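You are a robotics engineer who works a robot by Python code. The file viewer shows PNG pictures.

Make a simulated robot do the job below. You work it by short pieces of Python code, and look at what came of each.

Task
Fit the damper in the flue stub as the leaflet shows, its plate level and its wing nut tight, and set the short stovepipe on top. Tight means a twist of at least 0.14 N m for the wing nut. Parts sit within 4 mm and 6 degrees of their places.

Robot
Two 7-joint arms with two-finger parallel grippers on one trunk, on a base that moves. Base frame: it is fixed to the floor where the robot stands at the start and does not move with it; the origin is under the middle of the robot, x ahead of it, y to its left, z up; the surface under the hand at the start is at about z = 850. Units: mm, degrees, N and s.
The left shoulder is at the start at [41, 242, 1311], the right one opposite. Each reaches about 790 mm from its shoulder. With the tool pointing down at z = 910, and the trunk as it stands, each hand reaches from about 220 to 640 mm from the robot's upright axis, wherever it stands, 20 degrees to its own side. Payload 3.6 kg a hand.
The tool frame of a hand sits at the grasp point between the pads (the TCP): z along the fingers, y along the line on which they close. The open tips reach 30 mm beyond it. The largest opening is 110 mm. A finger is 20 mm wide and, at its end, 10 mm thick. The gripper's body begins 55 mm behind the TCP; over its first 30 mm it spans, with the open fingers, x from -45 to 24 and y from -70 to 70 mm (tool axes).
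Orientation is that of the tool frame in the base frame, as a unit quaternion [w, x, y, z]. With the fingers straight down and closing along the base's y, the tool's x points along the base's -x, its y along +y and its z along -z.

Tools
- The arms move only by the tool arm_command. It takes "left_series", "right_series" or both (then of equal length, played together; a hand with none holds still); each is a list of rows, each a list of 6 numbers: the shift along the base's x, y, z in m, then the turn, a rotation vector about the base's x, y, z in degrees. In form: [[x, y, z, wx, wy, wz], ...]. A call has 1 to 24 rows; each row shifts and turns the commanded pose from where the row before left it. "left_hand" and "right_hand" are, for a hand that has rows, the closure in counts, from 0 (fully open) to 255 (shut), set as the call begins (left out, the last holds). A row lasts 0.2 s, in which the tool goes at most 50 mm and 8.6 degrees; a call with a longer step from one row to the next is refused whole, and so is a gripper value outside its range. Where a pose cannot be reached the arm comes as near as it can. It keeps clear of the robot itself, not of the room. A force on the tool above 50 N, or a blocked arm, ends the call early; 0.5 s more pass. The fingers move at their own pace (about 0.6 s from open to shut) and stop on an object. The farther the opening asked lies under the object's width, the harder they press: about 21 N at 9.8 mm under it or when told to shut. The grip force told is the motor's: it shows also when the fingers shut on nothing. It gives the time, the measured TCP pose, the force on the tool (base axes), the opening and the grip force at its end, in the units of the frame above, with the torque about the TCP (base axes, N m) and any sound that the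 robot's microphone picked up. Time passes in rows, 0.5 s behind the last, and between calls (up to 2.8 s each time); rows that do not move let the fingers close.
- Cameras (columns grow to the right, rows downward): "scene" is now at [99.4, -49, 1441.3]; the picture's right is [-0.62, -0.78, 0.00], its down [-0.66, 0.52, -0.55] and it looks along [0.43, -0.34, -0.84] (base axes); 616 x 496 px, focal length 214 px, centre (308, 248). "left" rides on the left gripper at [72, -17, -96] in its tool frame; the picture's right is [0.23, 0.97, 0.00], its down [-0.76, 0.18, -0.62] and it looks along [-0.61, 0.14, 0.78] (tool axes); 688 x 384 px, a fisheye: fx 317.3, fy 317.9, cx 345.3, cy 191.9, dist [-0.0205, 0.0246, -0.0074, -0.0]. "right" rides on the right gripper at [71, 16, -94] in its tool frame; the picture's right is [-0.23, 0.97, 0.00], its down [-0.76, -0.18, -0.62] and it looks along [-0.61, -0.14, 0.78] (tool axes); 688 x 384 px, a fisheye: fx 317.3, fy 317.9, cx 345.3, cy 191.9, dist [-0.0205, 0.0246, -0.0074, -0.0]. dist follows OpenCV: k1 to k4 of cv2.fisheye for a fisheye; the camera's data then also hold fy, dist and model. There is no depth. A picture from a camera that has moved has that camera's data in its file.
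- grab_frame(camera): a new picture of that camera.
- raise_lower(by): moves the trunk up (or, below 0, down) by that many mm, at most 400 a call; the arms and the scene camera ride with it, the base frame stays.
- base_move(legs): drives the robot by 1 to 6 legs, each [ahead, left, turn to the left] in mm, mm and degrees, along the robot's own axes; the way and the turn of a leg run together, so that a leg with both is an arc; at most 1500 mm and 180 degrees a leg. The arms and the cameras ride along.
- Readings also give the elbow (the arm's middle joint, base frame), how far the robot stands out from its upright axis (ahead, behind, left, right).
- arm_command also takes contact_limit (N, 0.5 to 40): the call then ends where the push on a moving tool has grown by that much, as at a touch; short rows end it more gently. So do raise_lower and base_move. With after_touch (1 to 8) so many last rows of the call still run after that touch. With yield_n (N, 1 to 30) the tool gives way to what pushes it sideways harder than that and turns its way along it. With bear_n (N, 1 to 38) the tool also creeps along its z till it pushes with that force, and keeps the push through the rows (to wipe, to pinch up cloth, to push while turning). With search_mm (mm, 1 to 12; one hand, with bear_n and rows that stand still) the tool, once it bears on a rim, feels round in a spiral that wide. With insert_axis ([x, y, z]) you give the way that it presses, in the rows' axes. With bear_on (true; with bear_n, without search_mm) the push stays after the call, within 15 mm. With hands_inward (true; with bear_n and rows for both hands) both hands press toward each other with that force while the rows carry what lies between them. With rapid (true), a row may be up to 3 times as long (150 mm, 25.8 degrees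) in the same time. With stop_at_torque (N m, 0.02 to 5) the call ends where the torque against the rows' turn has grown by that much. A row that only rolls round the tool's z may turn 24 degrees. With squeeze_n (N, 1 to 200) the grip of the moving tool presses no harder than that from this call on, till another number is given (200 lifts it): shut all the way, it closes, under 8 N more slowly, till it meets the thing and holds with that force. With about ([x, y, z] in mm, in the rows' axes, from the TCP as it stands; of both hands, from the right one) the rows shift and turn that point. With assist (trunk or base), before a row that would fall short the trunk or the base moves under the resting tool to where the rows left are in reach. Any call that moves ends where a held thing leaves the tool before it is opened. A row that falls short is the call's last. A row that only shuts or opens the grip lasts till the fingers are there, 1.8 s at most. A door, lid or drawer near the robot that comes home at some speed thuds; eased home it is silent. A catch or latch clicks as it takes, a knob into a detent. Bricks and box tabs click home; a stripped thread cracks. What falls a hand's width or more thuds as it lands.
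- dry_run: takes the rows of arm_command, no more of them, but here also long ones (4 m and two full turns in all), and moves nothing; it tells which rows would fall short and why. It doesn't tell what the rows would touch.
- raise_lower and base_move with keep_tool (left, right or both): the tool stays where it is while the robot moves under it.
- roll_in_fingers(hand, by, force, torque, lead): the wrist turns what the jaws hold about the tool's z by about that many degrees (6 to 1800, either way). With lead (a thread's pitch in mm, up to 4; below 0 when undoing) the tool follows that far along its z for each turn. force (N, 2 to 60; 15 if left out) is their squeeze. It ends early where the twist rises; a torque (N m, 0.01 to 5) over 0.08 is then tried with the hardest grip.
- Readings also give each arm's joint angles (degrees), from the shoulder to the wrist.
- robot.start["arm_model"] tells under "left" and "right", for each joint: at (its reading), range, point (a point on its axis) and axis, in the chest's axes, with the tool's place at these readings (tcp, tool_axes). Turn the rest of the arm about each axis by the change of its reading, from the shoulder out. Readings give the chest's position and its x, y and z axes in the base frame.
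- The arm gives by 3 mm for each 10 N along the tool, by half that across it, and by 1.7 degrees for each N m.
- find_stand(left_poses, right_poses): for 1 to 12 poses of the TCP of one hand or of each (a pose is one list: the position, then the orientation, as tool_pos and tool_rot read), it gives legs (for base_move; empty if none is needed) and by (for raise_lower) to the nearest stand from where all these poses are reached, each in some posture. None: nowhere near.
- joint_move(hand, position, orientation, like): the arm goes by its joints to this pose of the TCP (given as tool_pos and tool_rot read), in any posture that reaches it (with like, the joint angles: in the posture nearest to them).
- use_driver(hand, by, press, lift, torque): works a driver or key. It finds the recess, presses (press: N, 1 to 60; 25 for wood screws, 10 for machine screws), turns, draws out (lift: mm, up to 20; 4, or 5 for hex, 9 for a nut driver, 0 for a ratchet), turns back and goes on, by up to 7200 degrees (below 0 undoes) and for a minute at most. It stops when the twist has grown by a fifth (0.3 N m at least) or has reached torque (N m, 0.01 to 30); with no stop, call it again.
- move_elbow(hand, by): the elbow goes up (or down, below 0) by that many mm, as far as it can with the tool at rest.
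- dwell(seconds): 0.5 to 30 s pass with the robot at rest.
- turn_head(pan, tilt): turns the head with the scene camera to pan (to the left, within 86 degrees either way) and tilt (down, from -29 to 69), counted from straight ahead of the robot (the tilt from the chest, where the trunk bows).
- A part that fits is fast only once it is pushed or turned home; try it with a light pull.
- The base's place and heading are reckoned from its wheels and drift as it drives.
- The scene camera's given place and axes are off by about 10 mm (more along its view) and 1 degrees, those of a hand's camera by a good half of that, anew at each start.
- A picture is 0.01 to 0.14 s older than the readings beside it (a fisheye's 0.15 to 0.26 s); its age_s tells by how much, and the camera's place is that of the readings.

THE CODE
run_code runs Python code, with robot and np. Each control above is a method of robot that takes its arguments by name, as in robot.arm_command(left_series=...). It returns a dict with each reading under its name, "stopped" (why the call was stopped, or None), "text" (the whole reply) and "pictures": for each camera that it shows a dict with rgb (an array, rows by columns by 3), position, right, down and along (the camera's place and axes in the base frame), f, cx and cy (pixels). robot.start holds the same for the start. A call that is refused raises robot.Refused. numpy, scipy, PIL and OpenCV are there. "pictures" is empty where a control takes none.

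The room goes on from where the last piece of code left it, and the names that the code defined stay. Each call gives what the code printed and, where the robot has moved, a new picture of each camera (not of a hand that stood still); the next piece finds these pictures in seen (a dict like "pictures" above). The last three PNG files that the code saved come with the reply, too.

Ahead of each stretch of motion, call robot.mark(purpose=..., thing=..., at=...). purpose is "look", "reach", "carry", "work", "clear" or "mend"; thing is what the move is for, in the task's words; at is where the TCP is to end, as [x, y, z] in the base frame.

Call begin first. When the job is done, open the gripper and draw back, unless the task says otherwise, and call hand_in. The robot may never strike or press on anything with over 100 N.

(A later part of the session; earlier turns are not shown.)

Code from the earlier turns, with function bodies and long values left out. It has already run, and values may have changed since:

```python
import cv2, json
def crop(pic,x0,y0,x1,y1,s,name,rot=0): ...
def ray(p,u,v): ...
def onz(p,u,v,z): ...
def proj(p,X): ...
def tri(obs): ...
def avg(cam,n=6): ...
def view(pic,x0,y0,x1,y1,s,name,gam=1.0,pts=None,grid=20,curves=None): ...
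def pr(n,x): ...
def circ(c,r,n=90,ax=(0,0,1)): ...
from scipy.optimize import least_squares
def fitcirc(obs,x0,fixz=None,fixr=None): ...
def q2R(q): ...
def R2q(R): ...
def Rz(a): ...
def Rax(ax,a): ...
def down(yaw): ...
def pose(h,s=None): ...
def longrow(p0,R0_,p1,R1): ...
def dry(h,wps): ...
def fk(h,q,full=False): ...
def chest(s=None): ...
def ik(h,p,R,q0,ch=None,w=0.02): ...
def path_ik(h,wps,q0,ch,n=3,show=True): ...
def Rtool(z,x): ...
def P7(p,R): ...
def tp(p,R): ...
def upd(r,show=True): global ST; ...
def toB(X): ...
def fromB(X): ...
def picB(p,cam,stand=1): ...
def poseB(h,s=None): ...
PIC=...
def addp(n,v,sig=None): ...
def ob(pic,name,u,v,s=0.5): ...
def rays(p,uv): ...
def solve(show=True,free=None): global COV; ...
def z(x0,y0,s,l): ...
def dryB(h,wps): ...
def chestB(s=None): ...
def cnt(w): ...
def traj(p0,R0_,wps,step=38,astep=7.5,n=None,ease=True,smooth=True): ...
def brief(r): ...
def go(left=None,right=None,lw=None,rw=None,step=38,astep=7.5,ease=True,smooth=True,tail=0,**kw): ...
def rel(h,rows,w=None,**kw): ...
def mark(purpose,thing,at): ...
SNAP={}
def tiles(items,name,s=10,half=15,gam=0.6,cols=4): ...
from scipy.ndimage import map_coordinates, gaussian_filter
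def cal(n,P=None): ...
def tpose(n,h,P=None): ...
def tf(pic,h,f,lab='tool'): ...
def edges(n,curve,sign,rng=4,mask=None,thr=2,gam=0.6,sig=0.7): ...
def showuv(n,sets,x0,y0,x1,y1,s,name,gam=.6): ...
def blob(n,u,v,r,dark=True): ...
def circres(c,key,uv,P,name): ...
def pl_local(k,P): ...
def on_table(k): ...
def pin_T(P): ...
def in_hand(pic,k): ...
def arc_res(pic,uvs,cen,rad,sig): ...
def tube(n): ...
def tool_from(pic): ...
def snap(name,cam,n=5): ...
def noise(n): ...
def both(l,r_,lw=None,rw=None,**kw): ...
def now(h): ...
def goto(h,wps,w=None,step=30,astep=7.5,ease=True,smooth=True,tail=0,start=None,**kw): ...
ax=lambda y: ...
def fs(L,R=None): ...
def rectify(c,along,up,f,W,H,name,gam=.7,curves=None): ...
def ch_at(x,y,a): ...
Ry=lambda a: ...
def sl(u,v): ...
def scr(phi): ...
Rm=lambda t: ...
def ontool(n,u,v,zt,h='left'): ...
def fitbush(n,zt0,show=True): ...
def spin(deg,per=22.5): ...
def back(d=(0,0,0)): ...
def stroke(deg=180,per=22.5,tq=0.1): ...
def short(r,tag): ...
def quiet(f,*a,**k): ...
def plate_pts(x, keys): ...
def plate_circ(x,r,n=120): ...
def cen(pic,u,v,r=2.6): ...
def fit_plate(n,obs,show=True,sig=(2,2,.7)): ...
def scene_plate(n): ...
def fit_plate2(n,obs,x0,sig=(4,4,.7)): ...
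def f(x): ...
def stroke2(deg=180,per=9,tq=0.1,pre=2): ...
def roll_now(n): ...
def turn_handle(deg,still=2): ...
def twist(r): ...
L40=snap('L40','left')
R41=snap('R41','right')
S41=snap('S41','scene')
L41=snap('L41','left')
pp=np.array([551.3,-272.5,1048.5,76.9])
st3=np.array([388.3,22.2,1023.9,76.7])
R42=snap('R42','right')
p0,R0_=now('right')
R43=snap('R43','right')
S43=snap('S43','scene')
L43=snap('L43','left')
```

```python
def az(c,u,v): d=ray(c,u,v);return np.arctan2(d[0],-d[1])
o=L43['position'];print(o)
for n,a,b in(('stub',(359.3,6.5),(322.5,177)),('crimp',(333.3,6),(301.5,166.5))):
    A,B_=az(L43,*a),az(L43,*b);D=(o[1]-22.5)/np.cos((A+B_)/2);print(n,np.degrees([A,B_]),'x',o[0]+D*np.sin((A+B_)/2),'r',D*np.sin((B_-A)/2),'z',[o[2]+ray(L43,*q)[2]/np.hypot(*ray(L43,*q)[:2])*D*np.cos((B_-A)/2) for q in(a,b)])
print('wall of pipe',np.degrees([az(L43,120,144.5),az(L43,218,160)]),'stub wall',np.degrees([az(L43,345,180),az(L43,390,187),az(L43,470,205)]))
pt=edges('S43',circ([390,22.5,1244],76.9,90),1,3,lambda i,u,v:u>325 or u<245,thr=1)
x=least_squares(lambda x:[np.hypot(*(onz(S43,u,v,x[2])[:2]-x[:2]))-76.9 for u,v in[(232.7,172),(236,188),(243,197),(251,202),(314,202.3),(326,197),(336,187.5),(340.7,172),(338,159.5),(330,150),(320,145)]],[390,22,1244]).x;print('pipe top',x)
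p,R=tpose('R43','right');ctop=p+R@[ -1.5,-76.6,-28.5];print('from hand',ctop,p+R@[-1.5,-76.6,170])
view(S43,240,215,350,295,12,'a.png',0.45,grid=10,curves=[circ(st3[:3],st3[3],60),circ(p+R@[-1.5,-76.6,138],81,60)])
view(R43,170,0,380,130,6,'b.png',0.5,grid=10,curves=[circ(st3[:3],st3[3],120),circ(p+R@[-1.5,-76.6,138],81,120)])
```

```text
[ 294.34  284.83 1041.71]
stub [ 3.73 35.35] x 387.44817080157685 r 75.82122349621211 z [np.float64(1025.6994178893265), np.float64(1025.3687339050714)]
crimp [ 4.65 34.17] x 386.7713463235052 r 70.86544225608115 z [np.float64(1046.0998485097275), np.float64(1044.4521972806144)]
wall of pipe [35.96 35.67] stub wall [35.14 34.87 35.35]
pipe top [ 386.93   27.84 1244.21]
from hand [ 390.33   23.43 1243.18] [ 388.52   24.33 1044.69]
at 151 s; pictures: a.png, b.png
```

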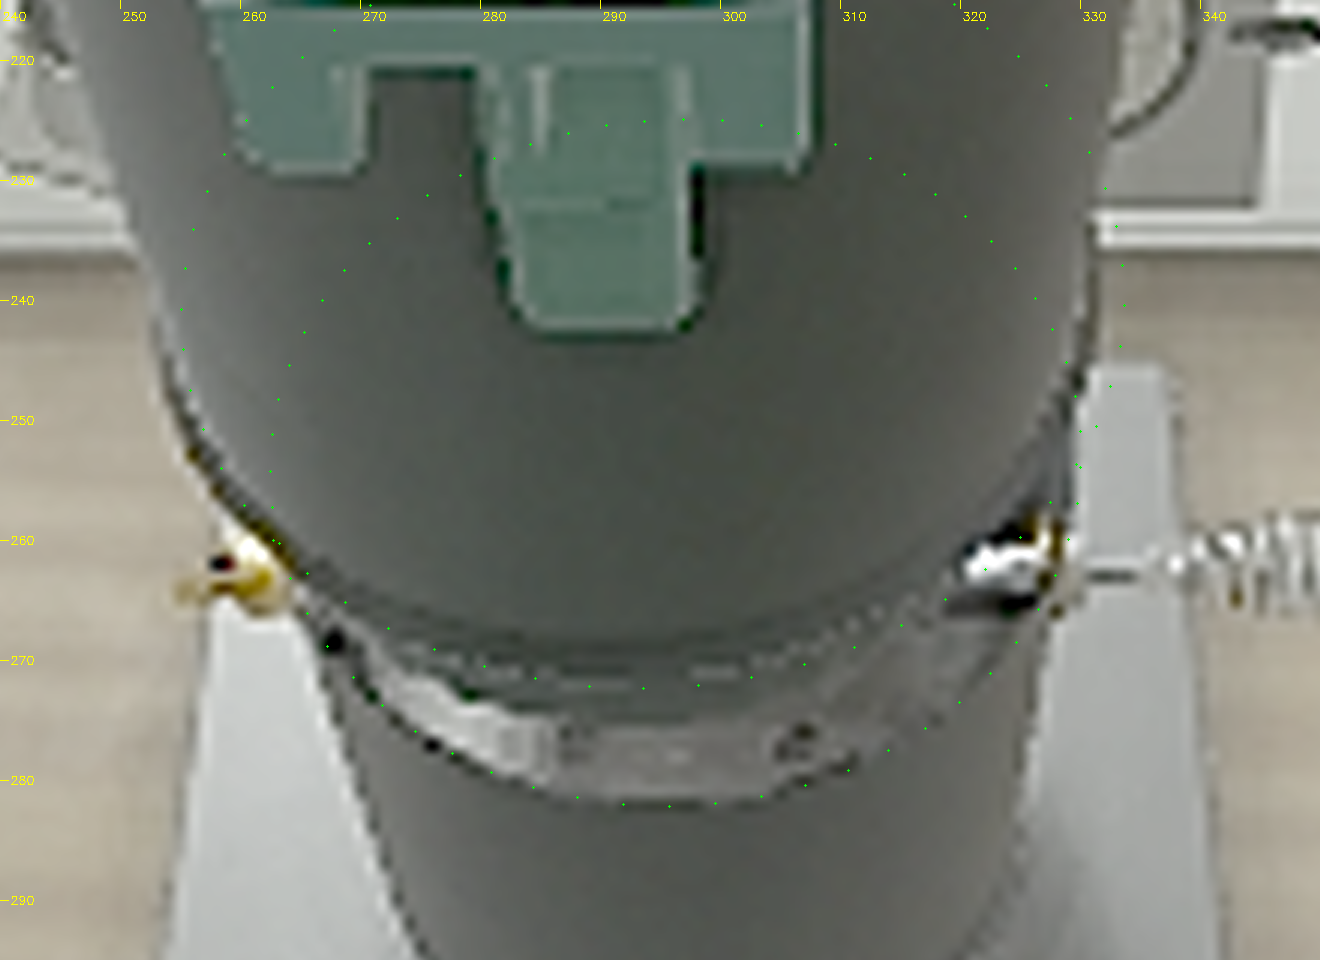

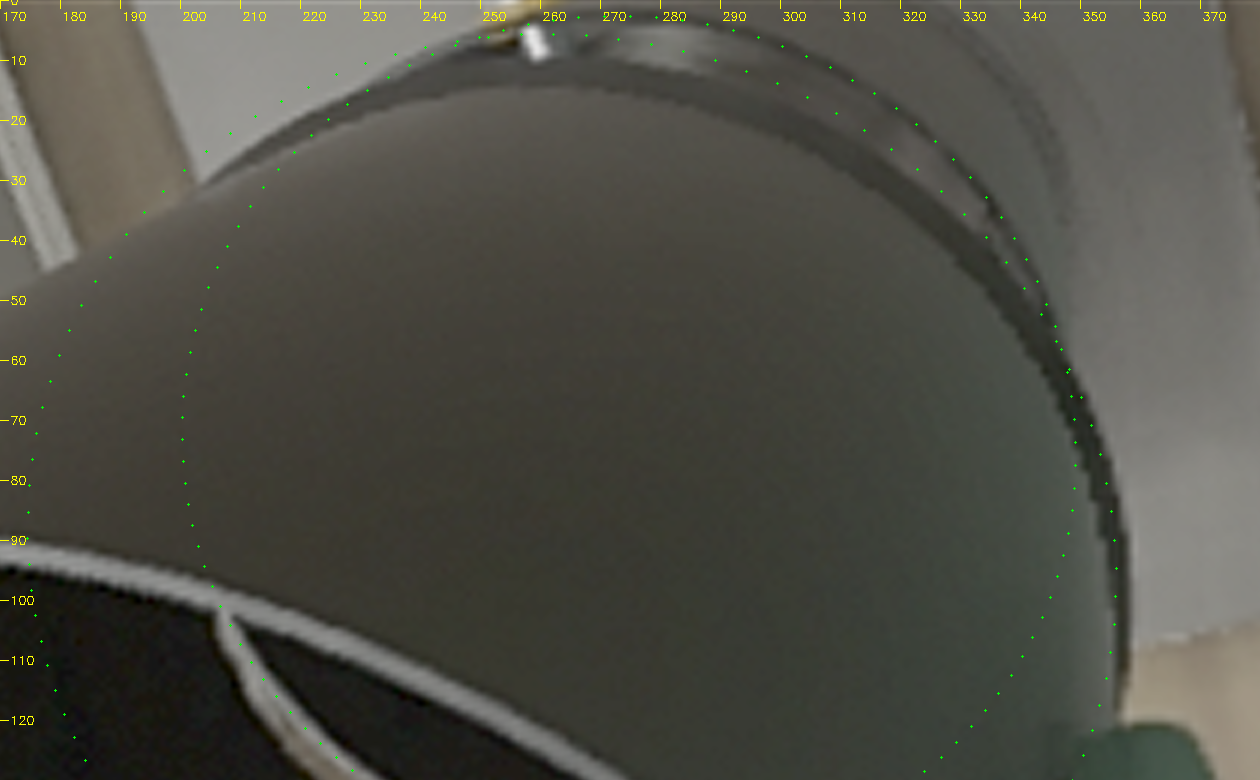

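```python
r=rel('right',[[0.4,-2.7,-3,0,-0.25,0],[0.4,-2.7,-4,0,-0.2,0]]+[[0,0,-4]]*13,contact_limit=4)
```

```text
t 154.2 stopped: stopped in row 15 (right hand): the force on the tool changed by as much as was asked; the commanded pose now lies on the row's line, as far along as the tool got
left p [ 363.6  190.7 1030.1] x [-1.0, -0.002, -0.001] z [0.002, -1.0, -0.002] F [ 0.4  0.1 -0.5] M [-0.03 -0.    0.02] w 52.6 g 0.1 q [   4.   24.    2.   95.  148. -108.   41.]
right p [ 314.1   19.3 1161.2] x [-0.004, -1.0, -0.0] z [0.01, 0.0, -1.0] F [ 0.1 -0.3 -4.8] M [-0.06  0.37  0.02] w 3.1 g 20.9 q [109.  11. -96. 114. 132. -98.  41.]
  > right joints allow a turn about the tool's z of: [180.0, -250.0]
  > stopped in row 15 (right hand): the force on the tool changed by as much as was asked; the commanded pose now lies on the row's line, as far along as the tool got
at 154 s; pictures: scene, right
```

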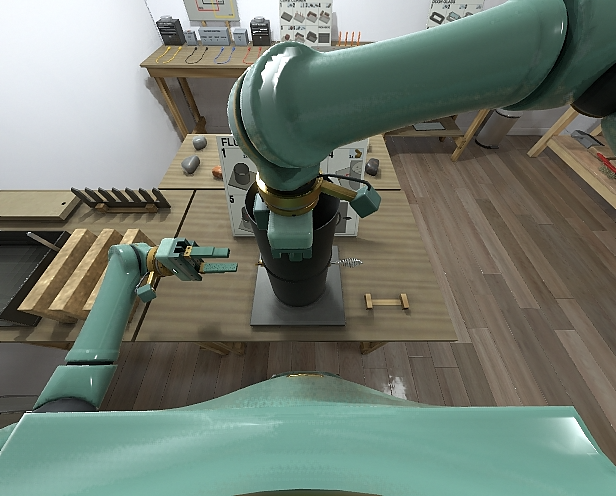

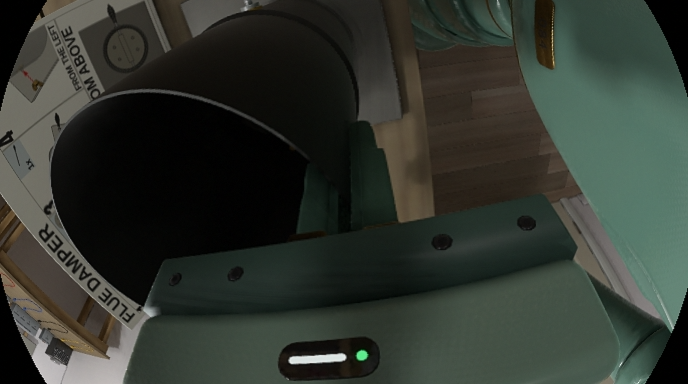

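```python
R44=snap('R44','right');S44=snap('S44','scene');L44=snap('L44','left');print(tpose('R44','right')[0])
view(L44,120,0,560,260,3,'a.png',0.5)
view(S44,230,150,370,310,6,'b.png',0.5)
```

```text
[ 314.65   19.24 1161.03]
at 154 s; pictures: a.png, b.png
```

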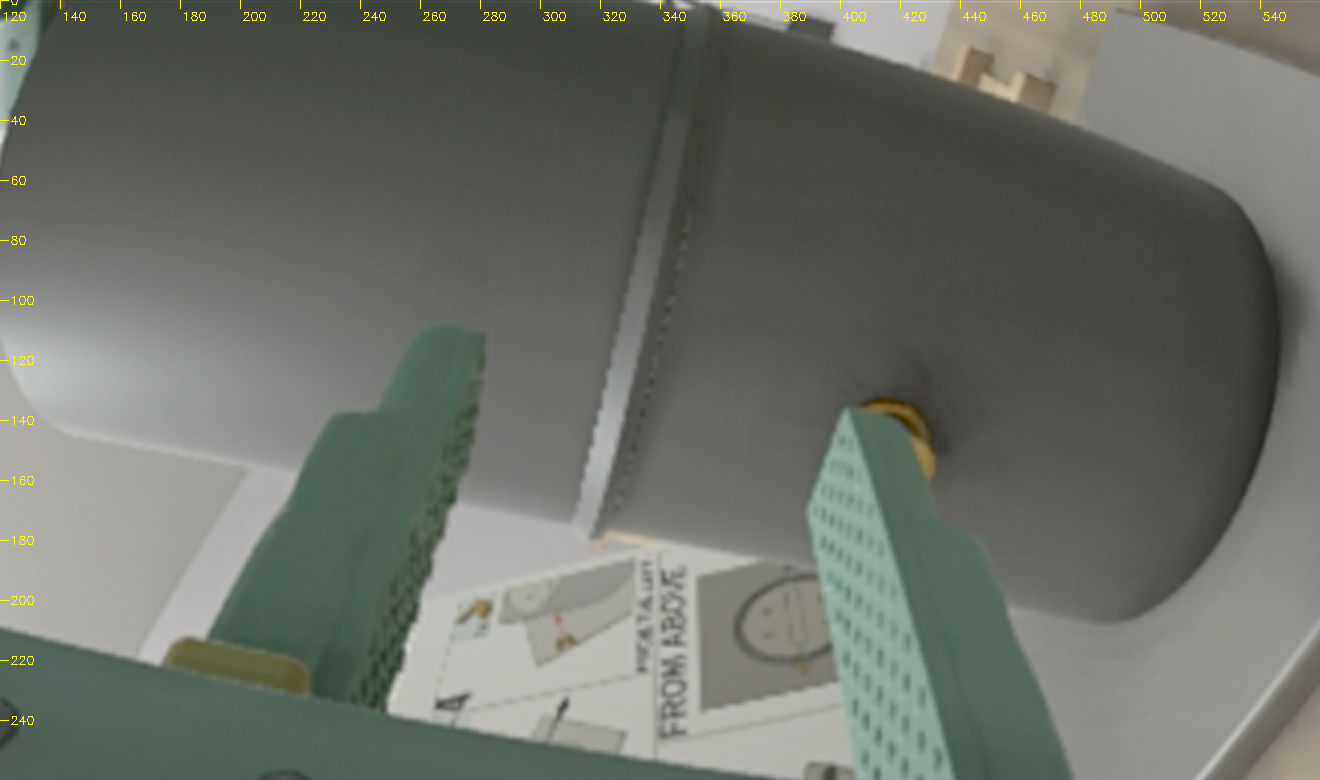

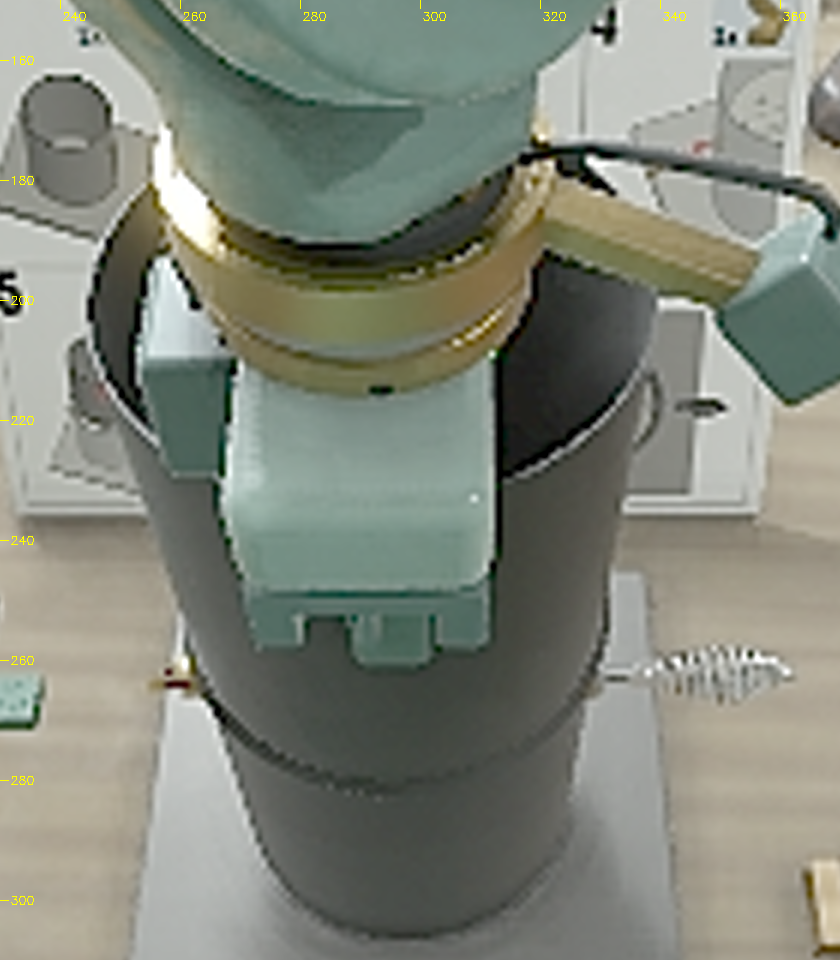

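```python
def wall_az(c,u,v0,v1):
    g=gaussian_filter(((c['rgb']/255.)**.5*255).mean(2),.7);col=g[v0:v1,u];d=np.gradient(col);j=d.argmax();j2=j+(d[j-1]-d[j+1])/(2*(d[j-1]-2*d[j]+d[j+1]));return np.degrees(az(c,u,v0+j2))
print('pipe far wall',[round(wall_az(L44,u,int(v-6),int(v+7)),2) for u,v in[(160,149),(190,153),(210,157),(280,168),(300,173)]])
print('stub far wall',[round(wall_az(L44,u,int(v-5),int(v+5)),2) for u,v in[(345,180),(360,182),(375,184)]])
def toprim(c,uvs,z0): return least_squares(lambda x:[np.hypot(*(onz(c,u,v,x[2])[:2]-x[:2]))-76.9 for u,v in uvs],[390,22,z0]).x
print(toprim(S44,[(244.8,202),(247,190),(254,181),(247.5,213.5),(256,224.5),(316,229.3),(327,223),(336,213),(339.2,202)],1190))
```

```text
pipe far wall [np.float64(34.8), np.float64(34.87), np.float64(35.02), np.float64(35.23), np.float64(35.3)]
stub far wall [np.float64(35.27), np.float64(35.28), np.float64(34.95)]
[ 387.33   23.6  1190.76]
at 154 s; pictures: none, as the robot has not moved
```

```python
r=rel('right',[[0,-0.6,-1.3],[0,0,0],[0,0,0]])
mark('clear','short stovepipe',[320,-220,1250])
r=quiet(rel,'right',[[0,0,0]],w=36)
pl,Rl=now('left');pr0,Rr=now('right')
rr=traj(pr0,Rr,[(pr0+[0,0,72],down(90)),([312,-70,1258],down(90)),([320,-230,1250],down(90))],step=34)
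rl=traj(pl,Rl,[([350,235,1075],scr(-90))],n=len(rr))
r=upd(robot.arm_command(left_series=rl,right_series=rr),False);brief(r)
```

```text
t 154.9 stopped: None
left p [ 363.7  191.7 1030. ] x [-1.0, -0.005, 0.002] z [0.005, -1.0, -0.003] F [ 0.3 -0.8  0.2] M [-0.01  0.01 -0.03] w 52.6 g 0.1 q [   4.   24.    2.   95.  148. -108.   41.]
right p [ 314.1   18.9 1161.2] x [-0.001, -1.0, -0.001] z [0.008, 0.001, -1.0] F [-0.3  1.3  1.6] M [-0.    0.45  0.  ] w 3.1 g 20.5 q [109.  11. -96. 114. 132. -97.  41.]
  > right joints allow a turn about the tool's z of: [180.0, -250.0]
t 158.6 stopped: None
left p [ 350.7  236.1 1076.5] x [-1.0, -0.005, -0.0] z [0.005, -1.0, -0.006] F [-0.5  0.4  0.3] M [0.02 0.02 0.02] w 52.6 g 0.1 q [   2.   32.    6.  101.  157. -108.   45.]
right p [ 319.9 -231.3 1249.8] x [-0.003, -1.0, -0.004] z [0.001, 0.004, -1.0] F [-0.2  0.3  0.2] M [ 0.02  0.02 -0.01] w 36.1 g 0.0 q [ 121.   59.  -93.  129.  155. -120.   22.]
  > left joints allow a turn about the tool's z of: [250.0, -140.0]
  > right joints allow a turn about the tool's z of: [180.0, -210.0]
at 159 s; pictures: scene, right, left
```

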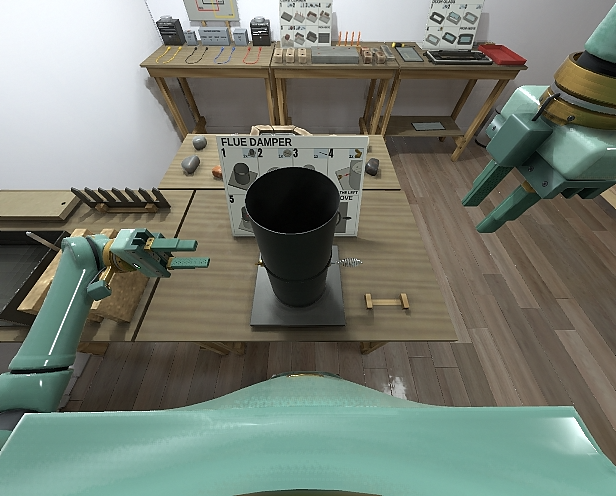

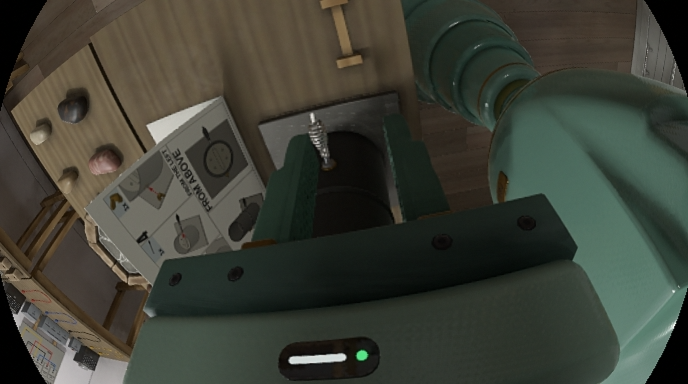

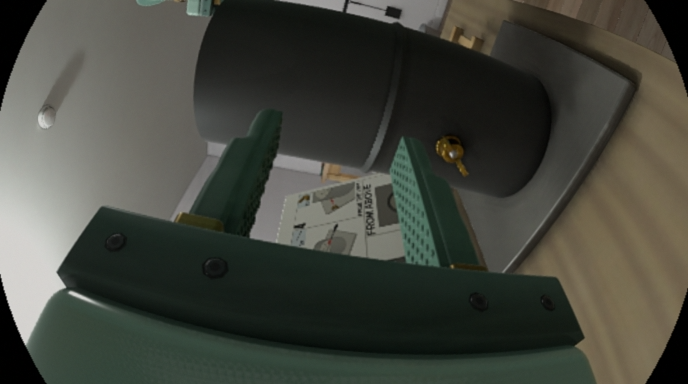

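```python
S45=snap('S45','scene');L45=snap('L45','left');R45=snap('R45','right')
def wing_angle(n,a,b,ya=122):
    c=cal(n);f=lambda q:c['position']+ray(c,*q)*(ya-c['position'][1])/ray(c,*q)[1];d=f(a)-f(b);return np.degrees(np.arctan2(d[2],d[0]))
top=np.array([388.3,22.2,1190]);e=edges('S45',circ(top,76,90),1,3,thr=1.5);print(len(e),toprim(S45,e,1190))
e=edges('S41',circ(st3[:3],76,90),1,3,thr=1.5);print('stub',toprim(S41,e,1024))
view(S45,225,150,385,330,5.5,'a.png',0.6,curves=[circ(top,76.9,40)])
view(L45,200,0,560,240,3.5,'b.png',0.5)
tiles([(S41,262,262),(S45,262,262),(S41,348,262),(S45,348,262)],'c.png',s=10,half=17,gam=.7)
```

```text
90 [ 392.79   23.39 1187.33]
stub [ 397.25   23.69 1011.52]
at 159 s; pictures: a.png, b.png, c.png
```

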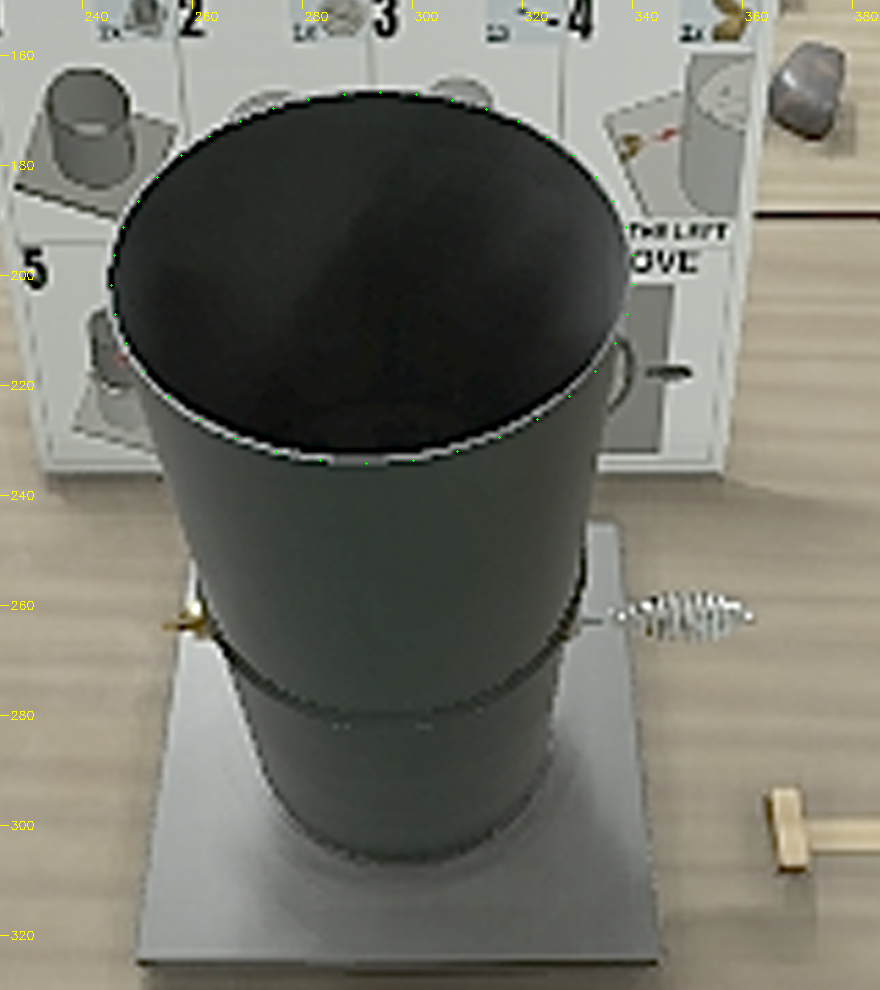

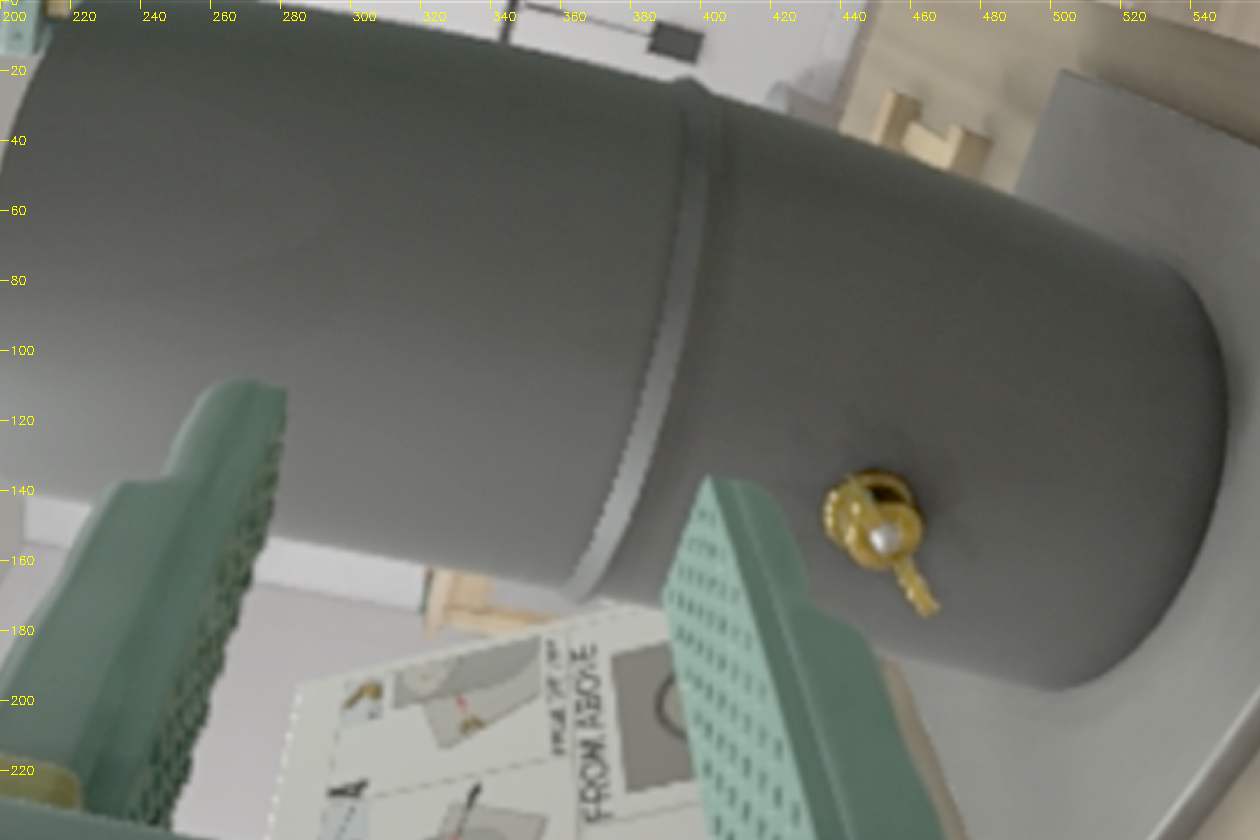

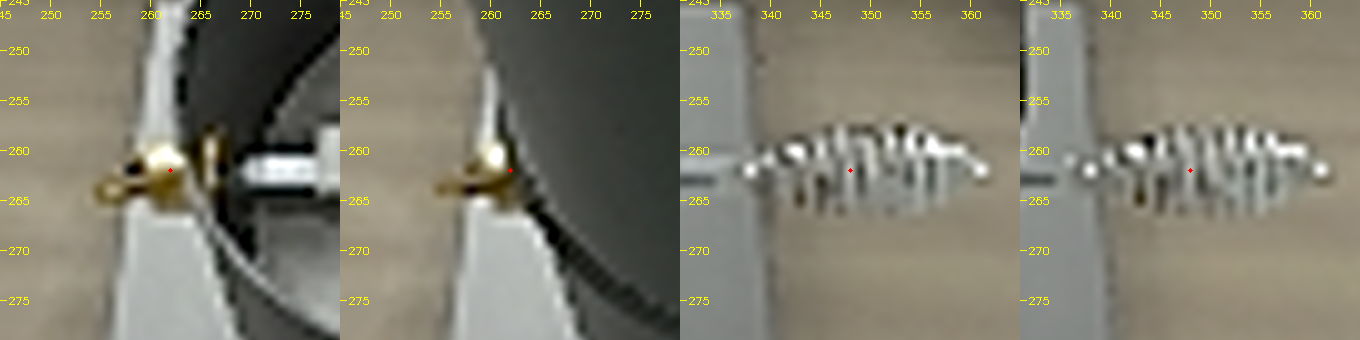

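```python
def nutmodel(n,tipuv,ang):
    c=cal(n);d=ray(c,*tipuv);t=c['position']+d*(117.5-c['position'][1])/d[1];e=np.array([np.cos(np.radians(ang)),0,np.sin(np.radians(ang))])
    return [t+e*s+[0,dy,0] for s,dy in[(0,0),(9,3),(13,7),(17,8),(19.5,2),(-9,3),(-13,7),(-17,8),(-19.5,2)]]
def farwing(n,tipuv,wuv):
    c=cal(n);f=lambda q,y:c['position']+ray(c,*q)*(y-c['position'][1])/ray(c,*q)[1];d=f(wuv,125)-f(tipuv,117.5);return np.degrees(np.arctan2(d[2],d[0])),np.hypot(d[0],d[2])
a=farwing('L40',(338,130.3),(348.5,167));b=farwing('L45',(453,154),(465.2,173.3));print(a,b)
tiles([(L40,338,130,[np.array(nutmodel('L40',(338,130.3),a[0]))]),(L45,453,154,[np.array(nutmodel('L45',(453,154),a[0]))])],'a.png',s=8,half=42,gam=.45,cols=2)
```

```text
(np.float64(-47.5378283521417), np.float64(16.586946433734415)) (np.float64(-53.05263284078173), np.float64(17.868869790772013))
at 159 s; pictures: a.png
```

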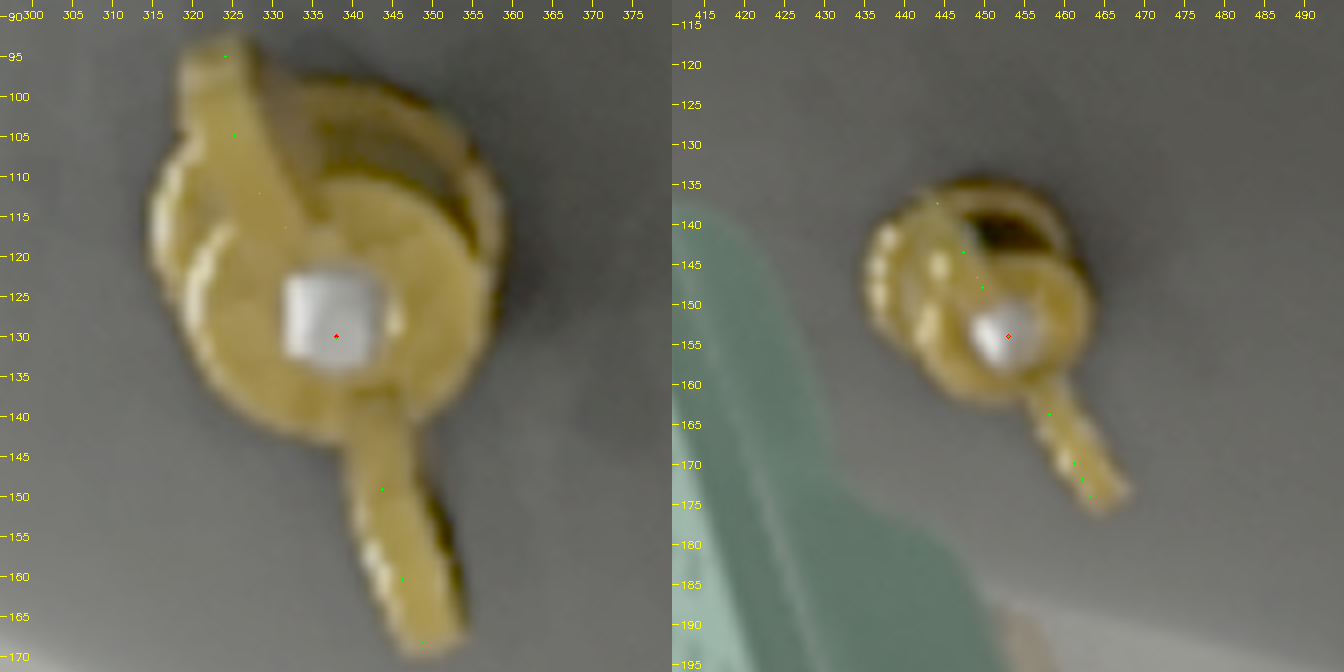

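```python
print([round(quiet(scene_plate,n)[3],2) for n in('S39','S40','S41')])
print([(n,PIC[n]['position'].round(1).tolist(),np.round(PIC[n]['along'],4).tolist()) for n in('S40','S41','S43','S44','S45')])
tiles([(cal(n),260,262) for n in('S40','S41','S43','S44','S45')]+[(cal(n),356,262) for n in('S40','S41','S43','S44','S45')],'a.png',s=14,half=10,gam=.7,cols=5)
tiles([(cal(n),414,148) for n in('L41','L43','L44')],'b.png',s=9,half=25,gam=.45,cols=3)
```

```text
[np.float64(-0.15), np.float64(0.2), np.float64(0.16)]
[('S40', [113.9, 4.9, 1438.7], [0.5457, -0.0011, -0.838]), ('S41', [113.8, 4.6, 1438.8], [0.5457, -0.001, -0.838]), ('S43', [114.1, 4.6, 1438.7], [0.5455, -0.0011, -0.8381]), ('S44', [113.8, 4.9, 1439.3], [0.5457, -0.0012, -0.838]), ('S45', [113.9, 4.8, 1438.6], [0.5458, -0.0011, -0.8379])]
at 159 s; pictures: a.png, b.png
```

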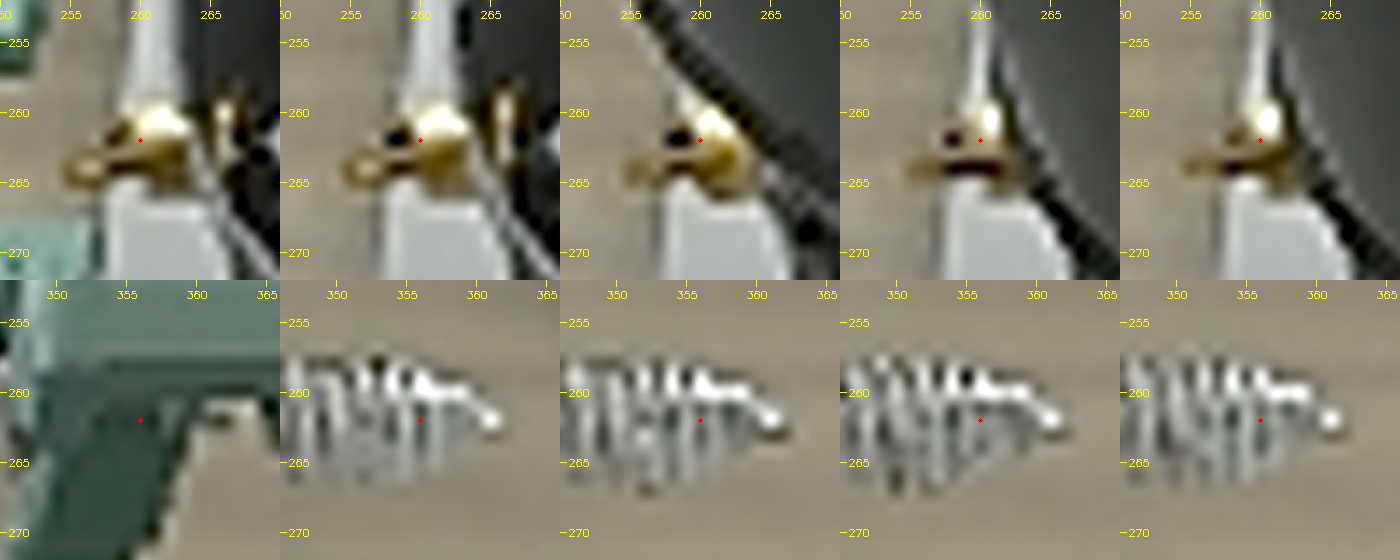

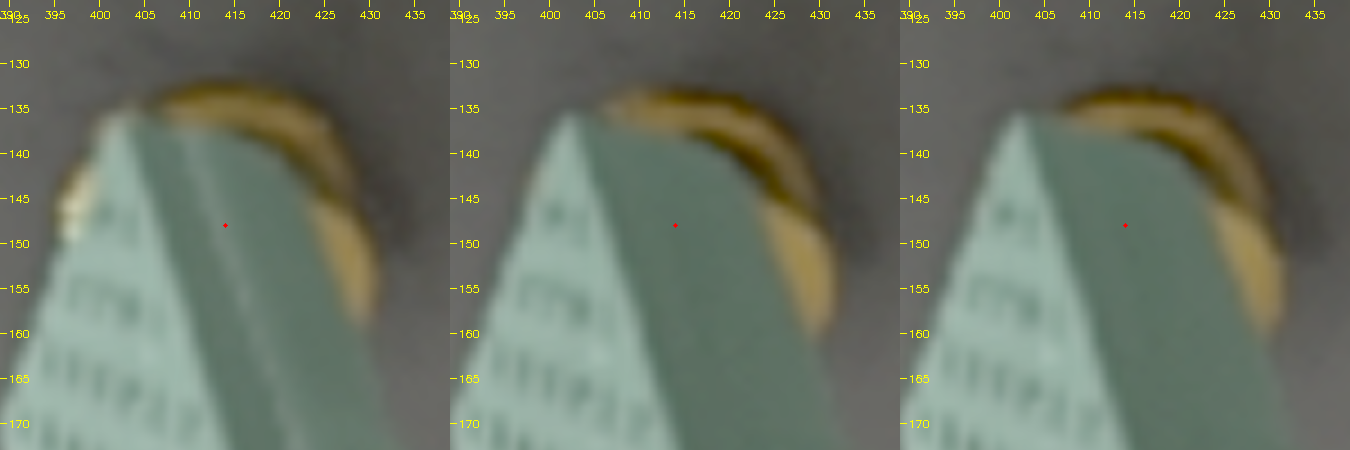

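```python
from scipy.optimize import minimize
def brass(n,u,v,hw):
    a=cal(n)['rgb'].astype(float);s=gaussian_filter(a[...,0]-a[...,2],.5)[v-hw:v+hw,u-hw:u+hw];bg=np.median(s[s<np.percentile(s,50)])
    return s-bg
def parts(x,z_,ang,sh):
    r0,h0,rho,t,rb,hb=sh;y0=104.0;A=np.array([x,y0,z_]);e=np.array([np.cos(np.radians(ang)),0,np.sin(np.radians(ang))]);nn=np.array([-e[2],0,e[0]]);Y=np.array([0,1.,0])
    out=[np.vstack([circ(A,9,32,Y),circ(A+10*Y,9,32,Y)]),np.vstack([circ(A,rb,32,Y),circ(A-hb*Y,rb,32,Y)])]
    for s in(1,-1):
        pr2=[(5.5,10),(8,3)]+[(r0+rho*np.cos(a),h0+rho*np.sin(a)) for a in np.linspace(0,2*np.pi,20,endpoint=False)]
        out.append(np.array([A+s*e*r_+Y*h_+nn*k*t/2 for r_,h_ in pr2 for k in(1,-1)]))
    return out
from scipy.spatial import ConvexHull
def sdist(c,ps,uv):
    d=[]
    for P_ in ps:
        eq=ConvexHull(proj(c,P_)).equations;d.append((uv@eq[:,:2].T+eq[:,2]).max(1))
    return np.min(d,0)
def outline(n,u,v,hw):
    s=brass(n,u,v,hw);S=6;big=cv2.resize(s,None,fx=S,fy=S,interpolation=cv2.INTER_CUBIC);thr=0.42*np.median(s[s>np.percentile(s,88)])
    cs,_=cv2.findContours((big>thr).astype(np.uint8),cv2.RETR_EXTERNAL,cv2.CHAIN_APPROX_NONE);c=max(cs,key=len)[::5,0,:].astype(float)
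    return (c+.5)/S-.5+[u-hw,v-hw]
NS={'L30':(337,155,50),'L33':(337,155,50),'L40':(337,131,44),'L45':(452,155,28)}
OUT={n:outline(n,*a) for n,a in NS.items()};CC={n:cal(n) for n in NS}
x0=np.r_[[14,14,5.5,4,11,2],[389,970.6,58],[389,970.6,73],[389,970.6,-48],[389,970.6,-48]]
def f(x): return np.concatenate([sdist(CC[n],parts(*x[6+3*i:9+3*i],x[:6]),OUT[n]) for i,n in enumerate(NS)])
s=least_squares(f,x0,loss='soft_l1',f_scale=.5,diff_step=None);print(s.x,np.abs(s.fun).mean())
ims=[]
for i,n in enumerate(NS):
    hull=[P_[ConvexHull(proj(CC[n],P_)).vertices] for P_ in parts(*s.x[6+3*i:9+3*i],s.x[:6])];ims.append((CC[n],NS[n][0],NS[n][1],hull))
tiles(ims[2:],'a.png',s=8,half=44,gam=.45,cols=2)
```

```text
[ 21.61  16.84  -0.     4.51  10.65   6.22 389.58 970.62  51.12 391.22 971.72  38.87 387.53 972.79 -49.   391.02 972.74 -57.67] 1.0940965467070327
at 159 s; pictures: a.png
```

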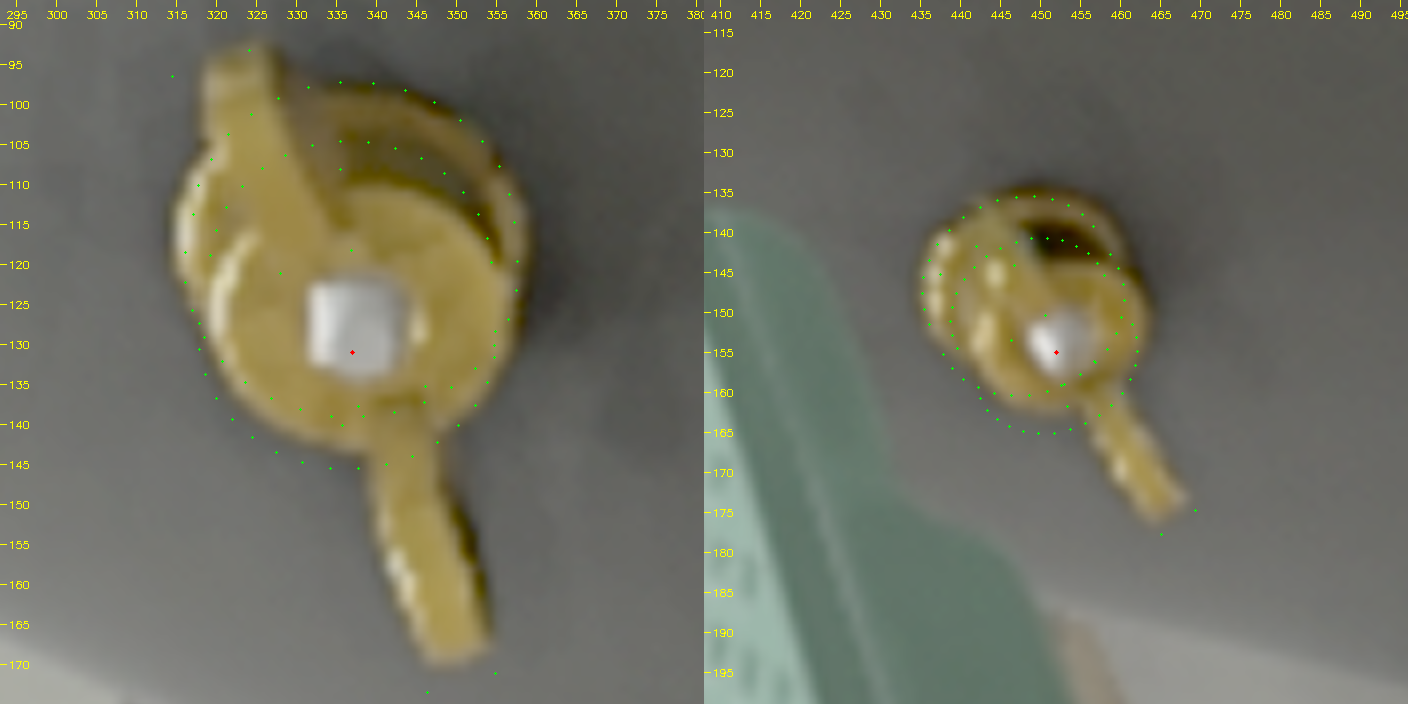

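```python
def parts(x,y0,z_,ang,sh):
    r0,h0,rho,t,rb,hb,rh,hh=sh;A=np.array([x,y0,z_]);e=np.array([np.cos(np.radians(ang)),0,np.sin(np.radians(ang))]);nn=np.array([-e[2],0,e[0]]);Y=np.array([0,1.,0])
    out=[np.vstack([circ(A,rh,32,Y),circ(A+hh*Y,rh,32,Y)]),np.vstack([circ(A,rb,32,Y),circ(A-hb*Y,rb,32,Y)])]
    for s in(1,-1):
        pr2=[(5.5,hh),(7,3)]+[(r0+rho*np.cos(a),h0+rho*np.sin(a)) for a in np.linspace(0,2*np.pi,20,endpoint=False)]
        out.append(np.array([A+s*e*r_+Y*h_+nn*k*t/2 for r_,h_ in pr2 for k in(1,-1)]))
    return out
def outline(n,u,v,hw):
    a=cal(n)['rgb'].astype(float);s=gaussian_filter((a[...,0]-a[...,2])/(a[...,0]+a[...,2]+25),.6)[v-hw:v+hw,u-hw:u+hw];s=s-np.median(s[s<np.percentile(s,50)])
    S=6;big=cv2.resize(s,None,fx=S,fy=S,interpolation=cv2.INTER_CUBIC);thr=0.3*np.median(s[s>np.percentile(s,88)])
    m=cv2.morphologyEx((big>thr).astype(np.uint8),cv2.MORPH_CLOSE,np.ones((19,19),np.uint8))
    cs,_=cv2.findContours(m,cv2.RETR_EXTERNAL,cv2.CHAIN_APPROX_NONE);c=max(cs,key=len)[::5,0,:].astype(float)
    return (c+.5)/S-.5+[u-hw,v-hw]
OUT={n:outline(n,*a) for n,a in NS.items()}
hubuv={'L30':(336.8,149.3),'L33':(336.2,149.8),'L40':(337.5,126.5),'L45':(452.3,152.3)}
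ini=[]
for n,an in zip(NS,(51.5,37,-48,-50)):
    c=CC[n];d=ray(c,*hubuv[n]);X=c['position']+d*(114-c['position'][1])/d[1];ini+=[X[0],104,X[2],an]
x0=np.r_[[14,15,5.5,4,11,2.5,9,10],ini];lo=x0-np.r_[[3,5,3,1.5,1,2,1,2],[6,5,6,15]*4];hi=2*x0-lo
def f(x): return np.concatenate([sdist(CC[n],parts(*x[8+4*i:12+4*i],x[:8]),OUT[n]) for i,n in enumerate(NS)])
s=least_squares(f,x0,bounds=(lo,hi),loss='soft_l1',f_scale=.5);print(s.x[:8],s.x[8:].reshape(4,4),np.abs(s.fun).mean(),np.sqrt(np.diag(np.linalg.pinv(s.jac.T@s.jac)))[11::4])
ims=[]
for i,n in enumerate(NS):
    hull=[P_[ConvexHull(proj(CC[n],P_)).vertices] for P_ in parts(*s.x[8+4*i:12+4*i],s.x[:8])];ims.append((CC[n],NS[n][0],NS[n][1],hull))
tiles(ims[2:],'a.png',s=8,half=44,gam=.45,cols=2)
showuv('L45',[OUT['L45']],425,128,480,182,12,'b.png',.45);showuv('L40',[OUT['L40']],300,88,375,175,8,'c.png',.45)
```

```text
[14.64 17.52  6.    4.45 11.23  3.08  9.49 12.  ] [[391.53 107.26 972.41  51.66]
 [392.   104.24 972.55  38.67]
 [387.71  99.52 972.1  -49.13]
 [385.76 109.   976.67 -53.99]] 0.5814893606907972 [0.35 0.33 0.36 1.08]
at 159 s; pictures: a.png, b.png, c.png
```

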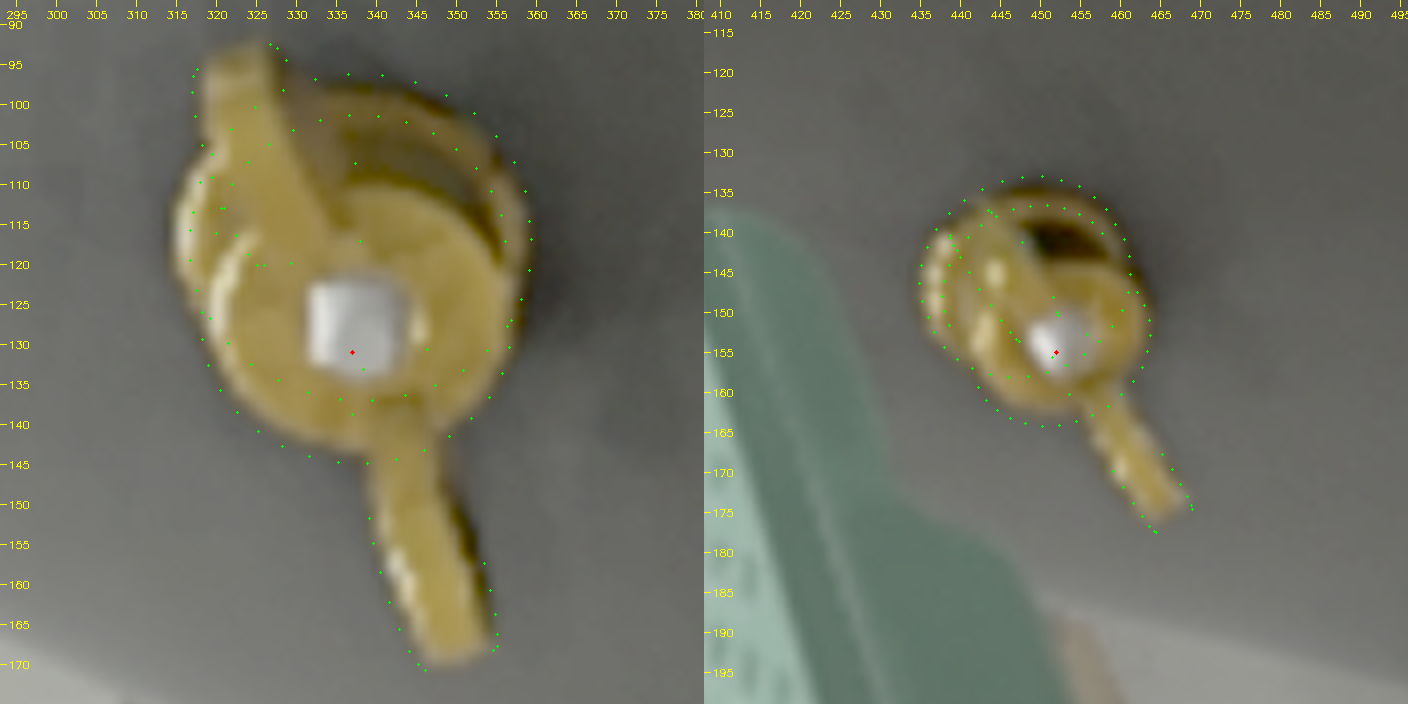

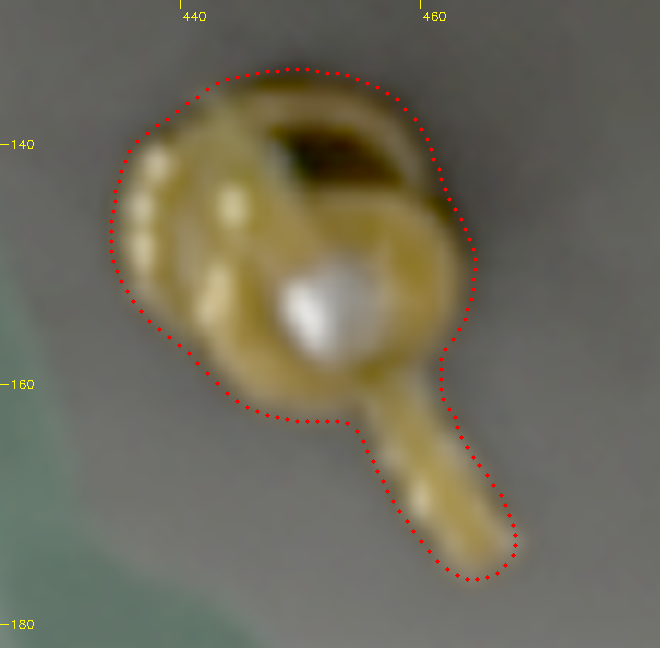

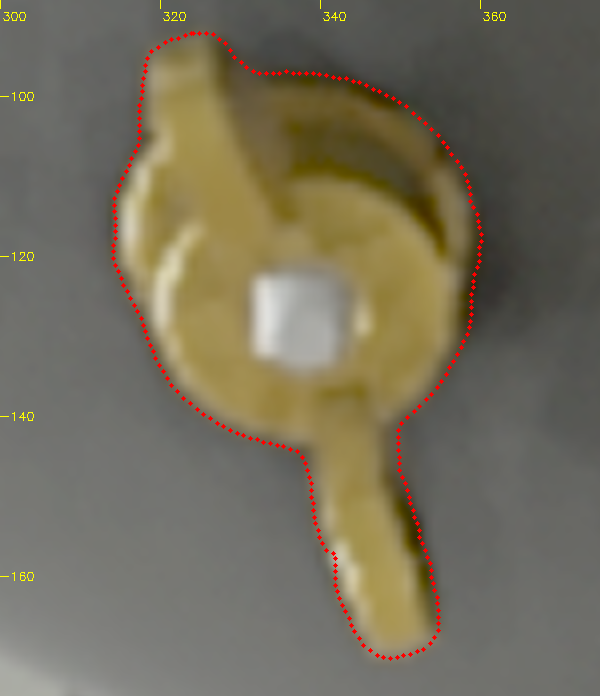

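```python
mark('look','wing nut (is the plate still level)',[389.6,158,970.5])
p40,R40_=SNAP['L40']['left'];print(p40)
r=goto('left',[([385,185,985],scr(-76)),([389.6,158.5,970.8],R40_)],step=30,tail=2)
```

```text
[387.23 157.29 971.47]
t 160.2 stopped: None
left p [389.5 158.3 970.9] x [-0.955, 0.012, 0.297] z [-0.011, -1.0, 0.006] F [-0.2 -0.9 -0.4] M [0.03 0.01 0.  ] w 52.6 g 0.1 q [  11.   21.   -7.   79.  146. -106.   46.]
right p [ 320.  -231.  1249.8] x [-0.003, -1.0, -0.0] z [0.003, 0.0, -1.0] F [ 0.5  0.1 -0.4] M [0. 0. 0.] w 36.1 g 0.1 q [ 121.   59.  -93.  129.  155. -119.   22.]
  > left joints allow a turn about the tool's z of: [260.0, -150.0]
at 160 s; pictures: scene, left
```

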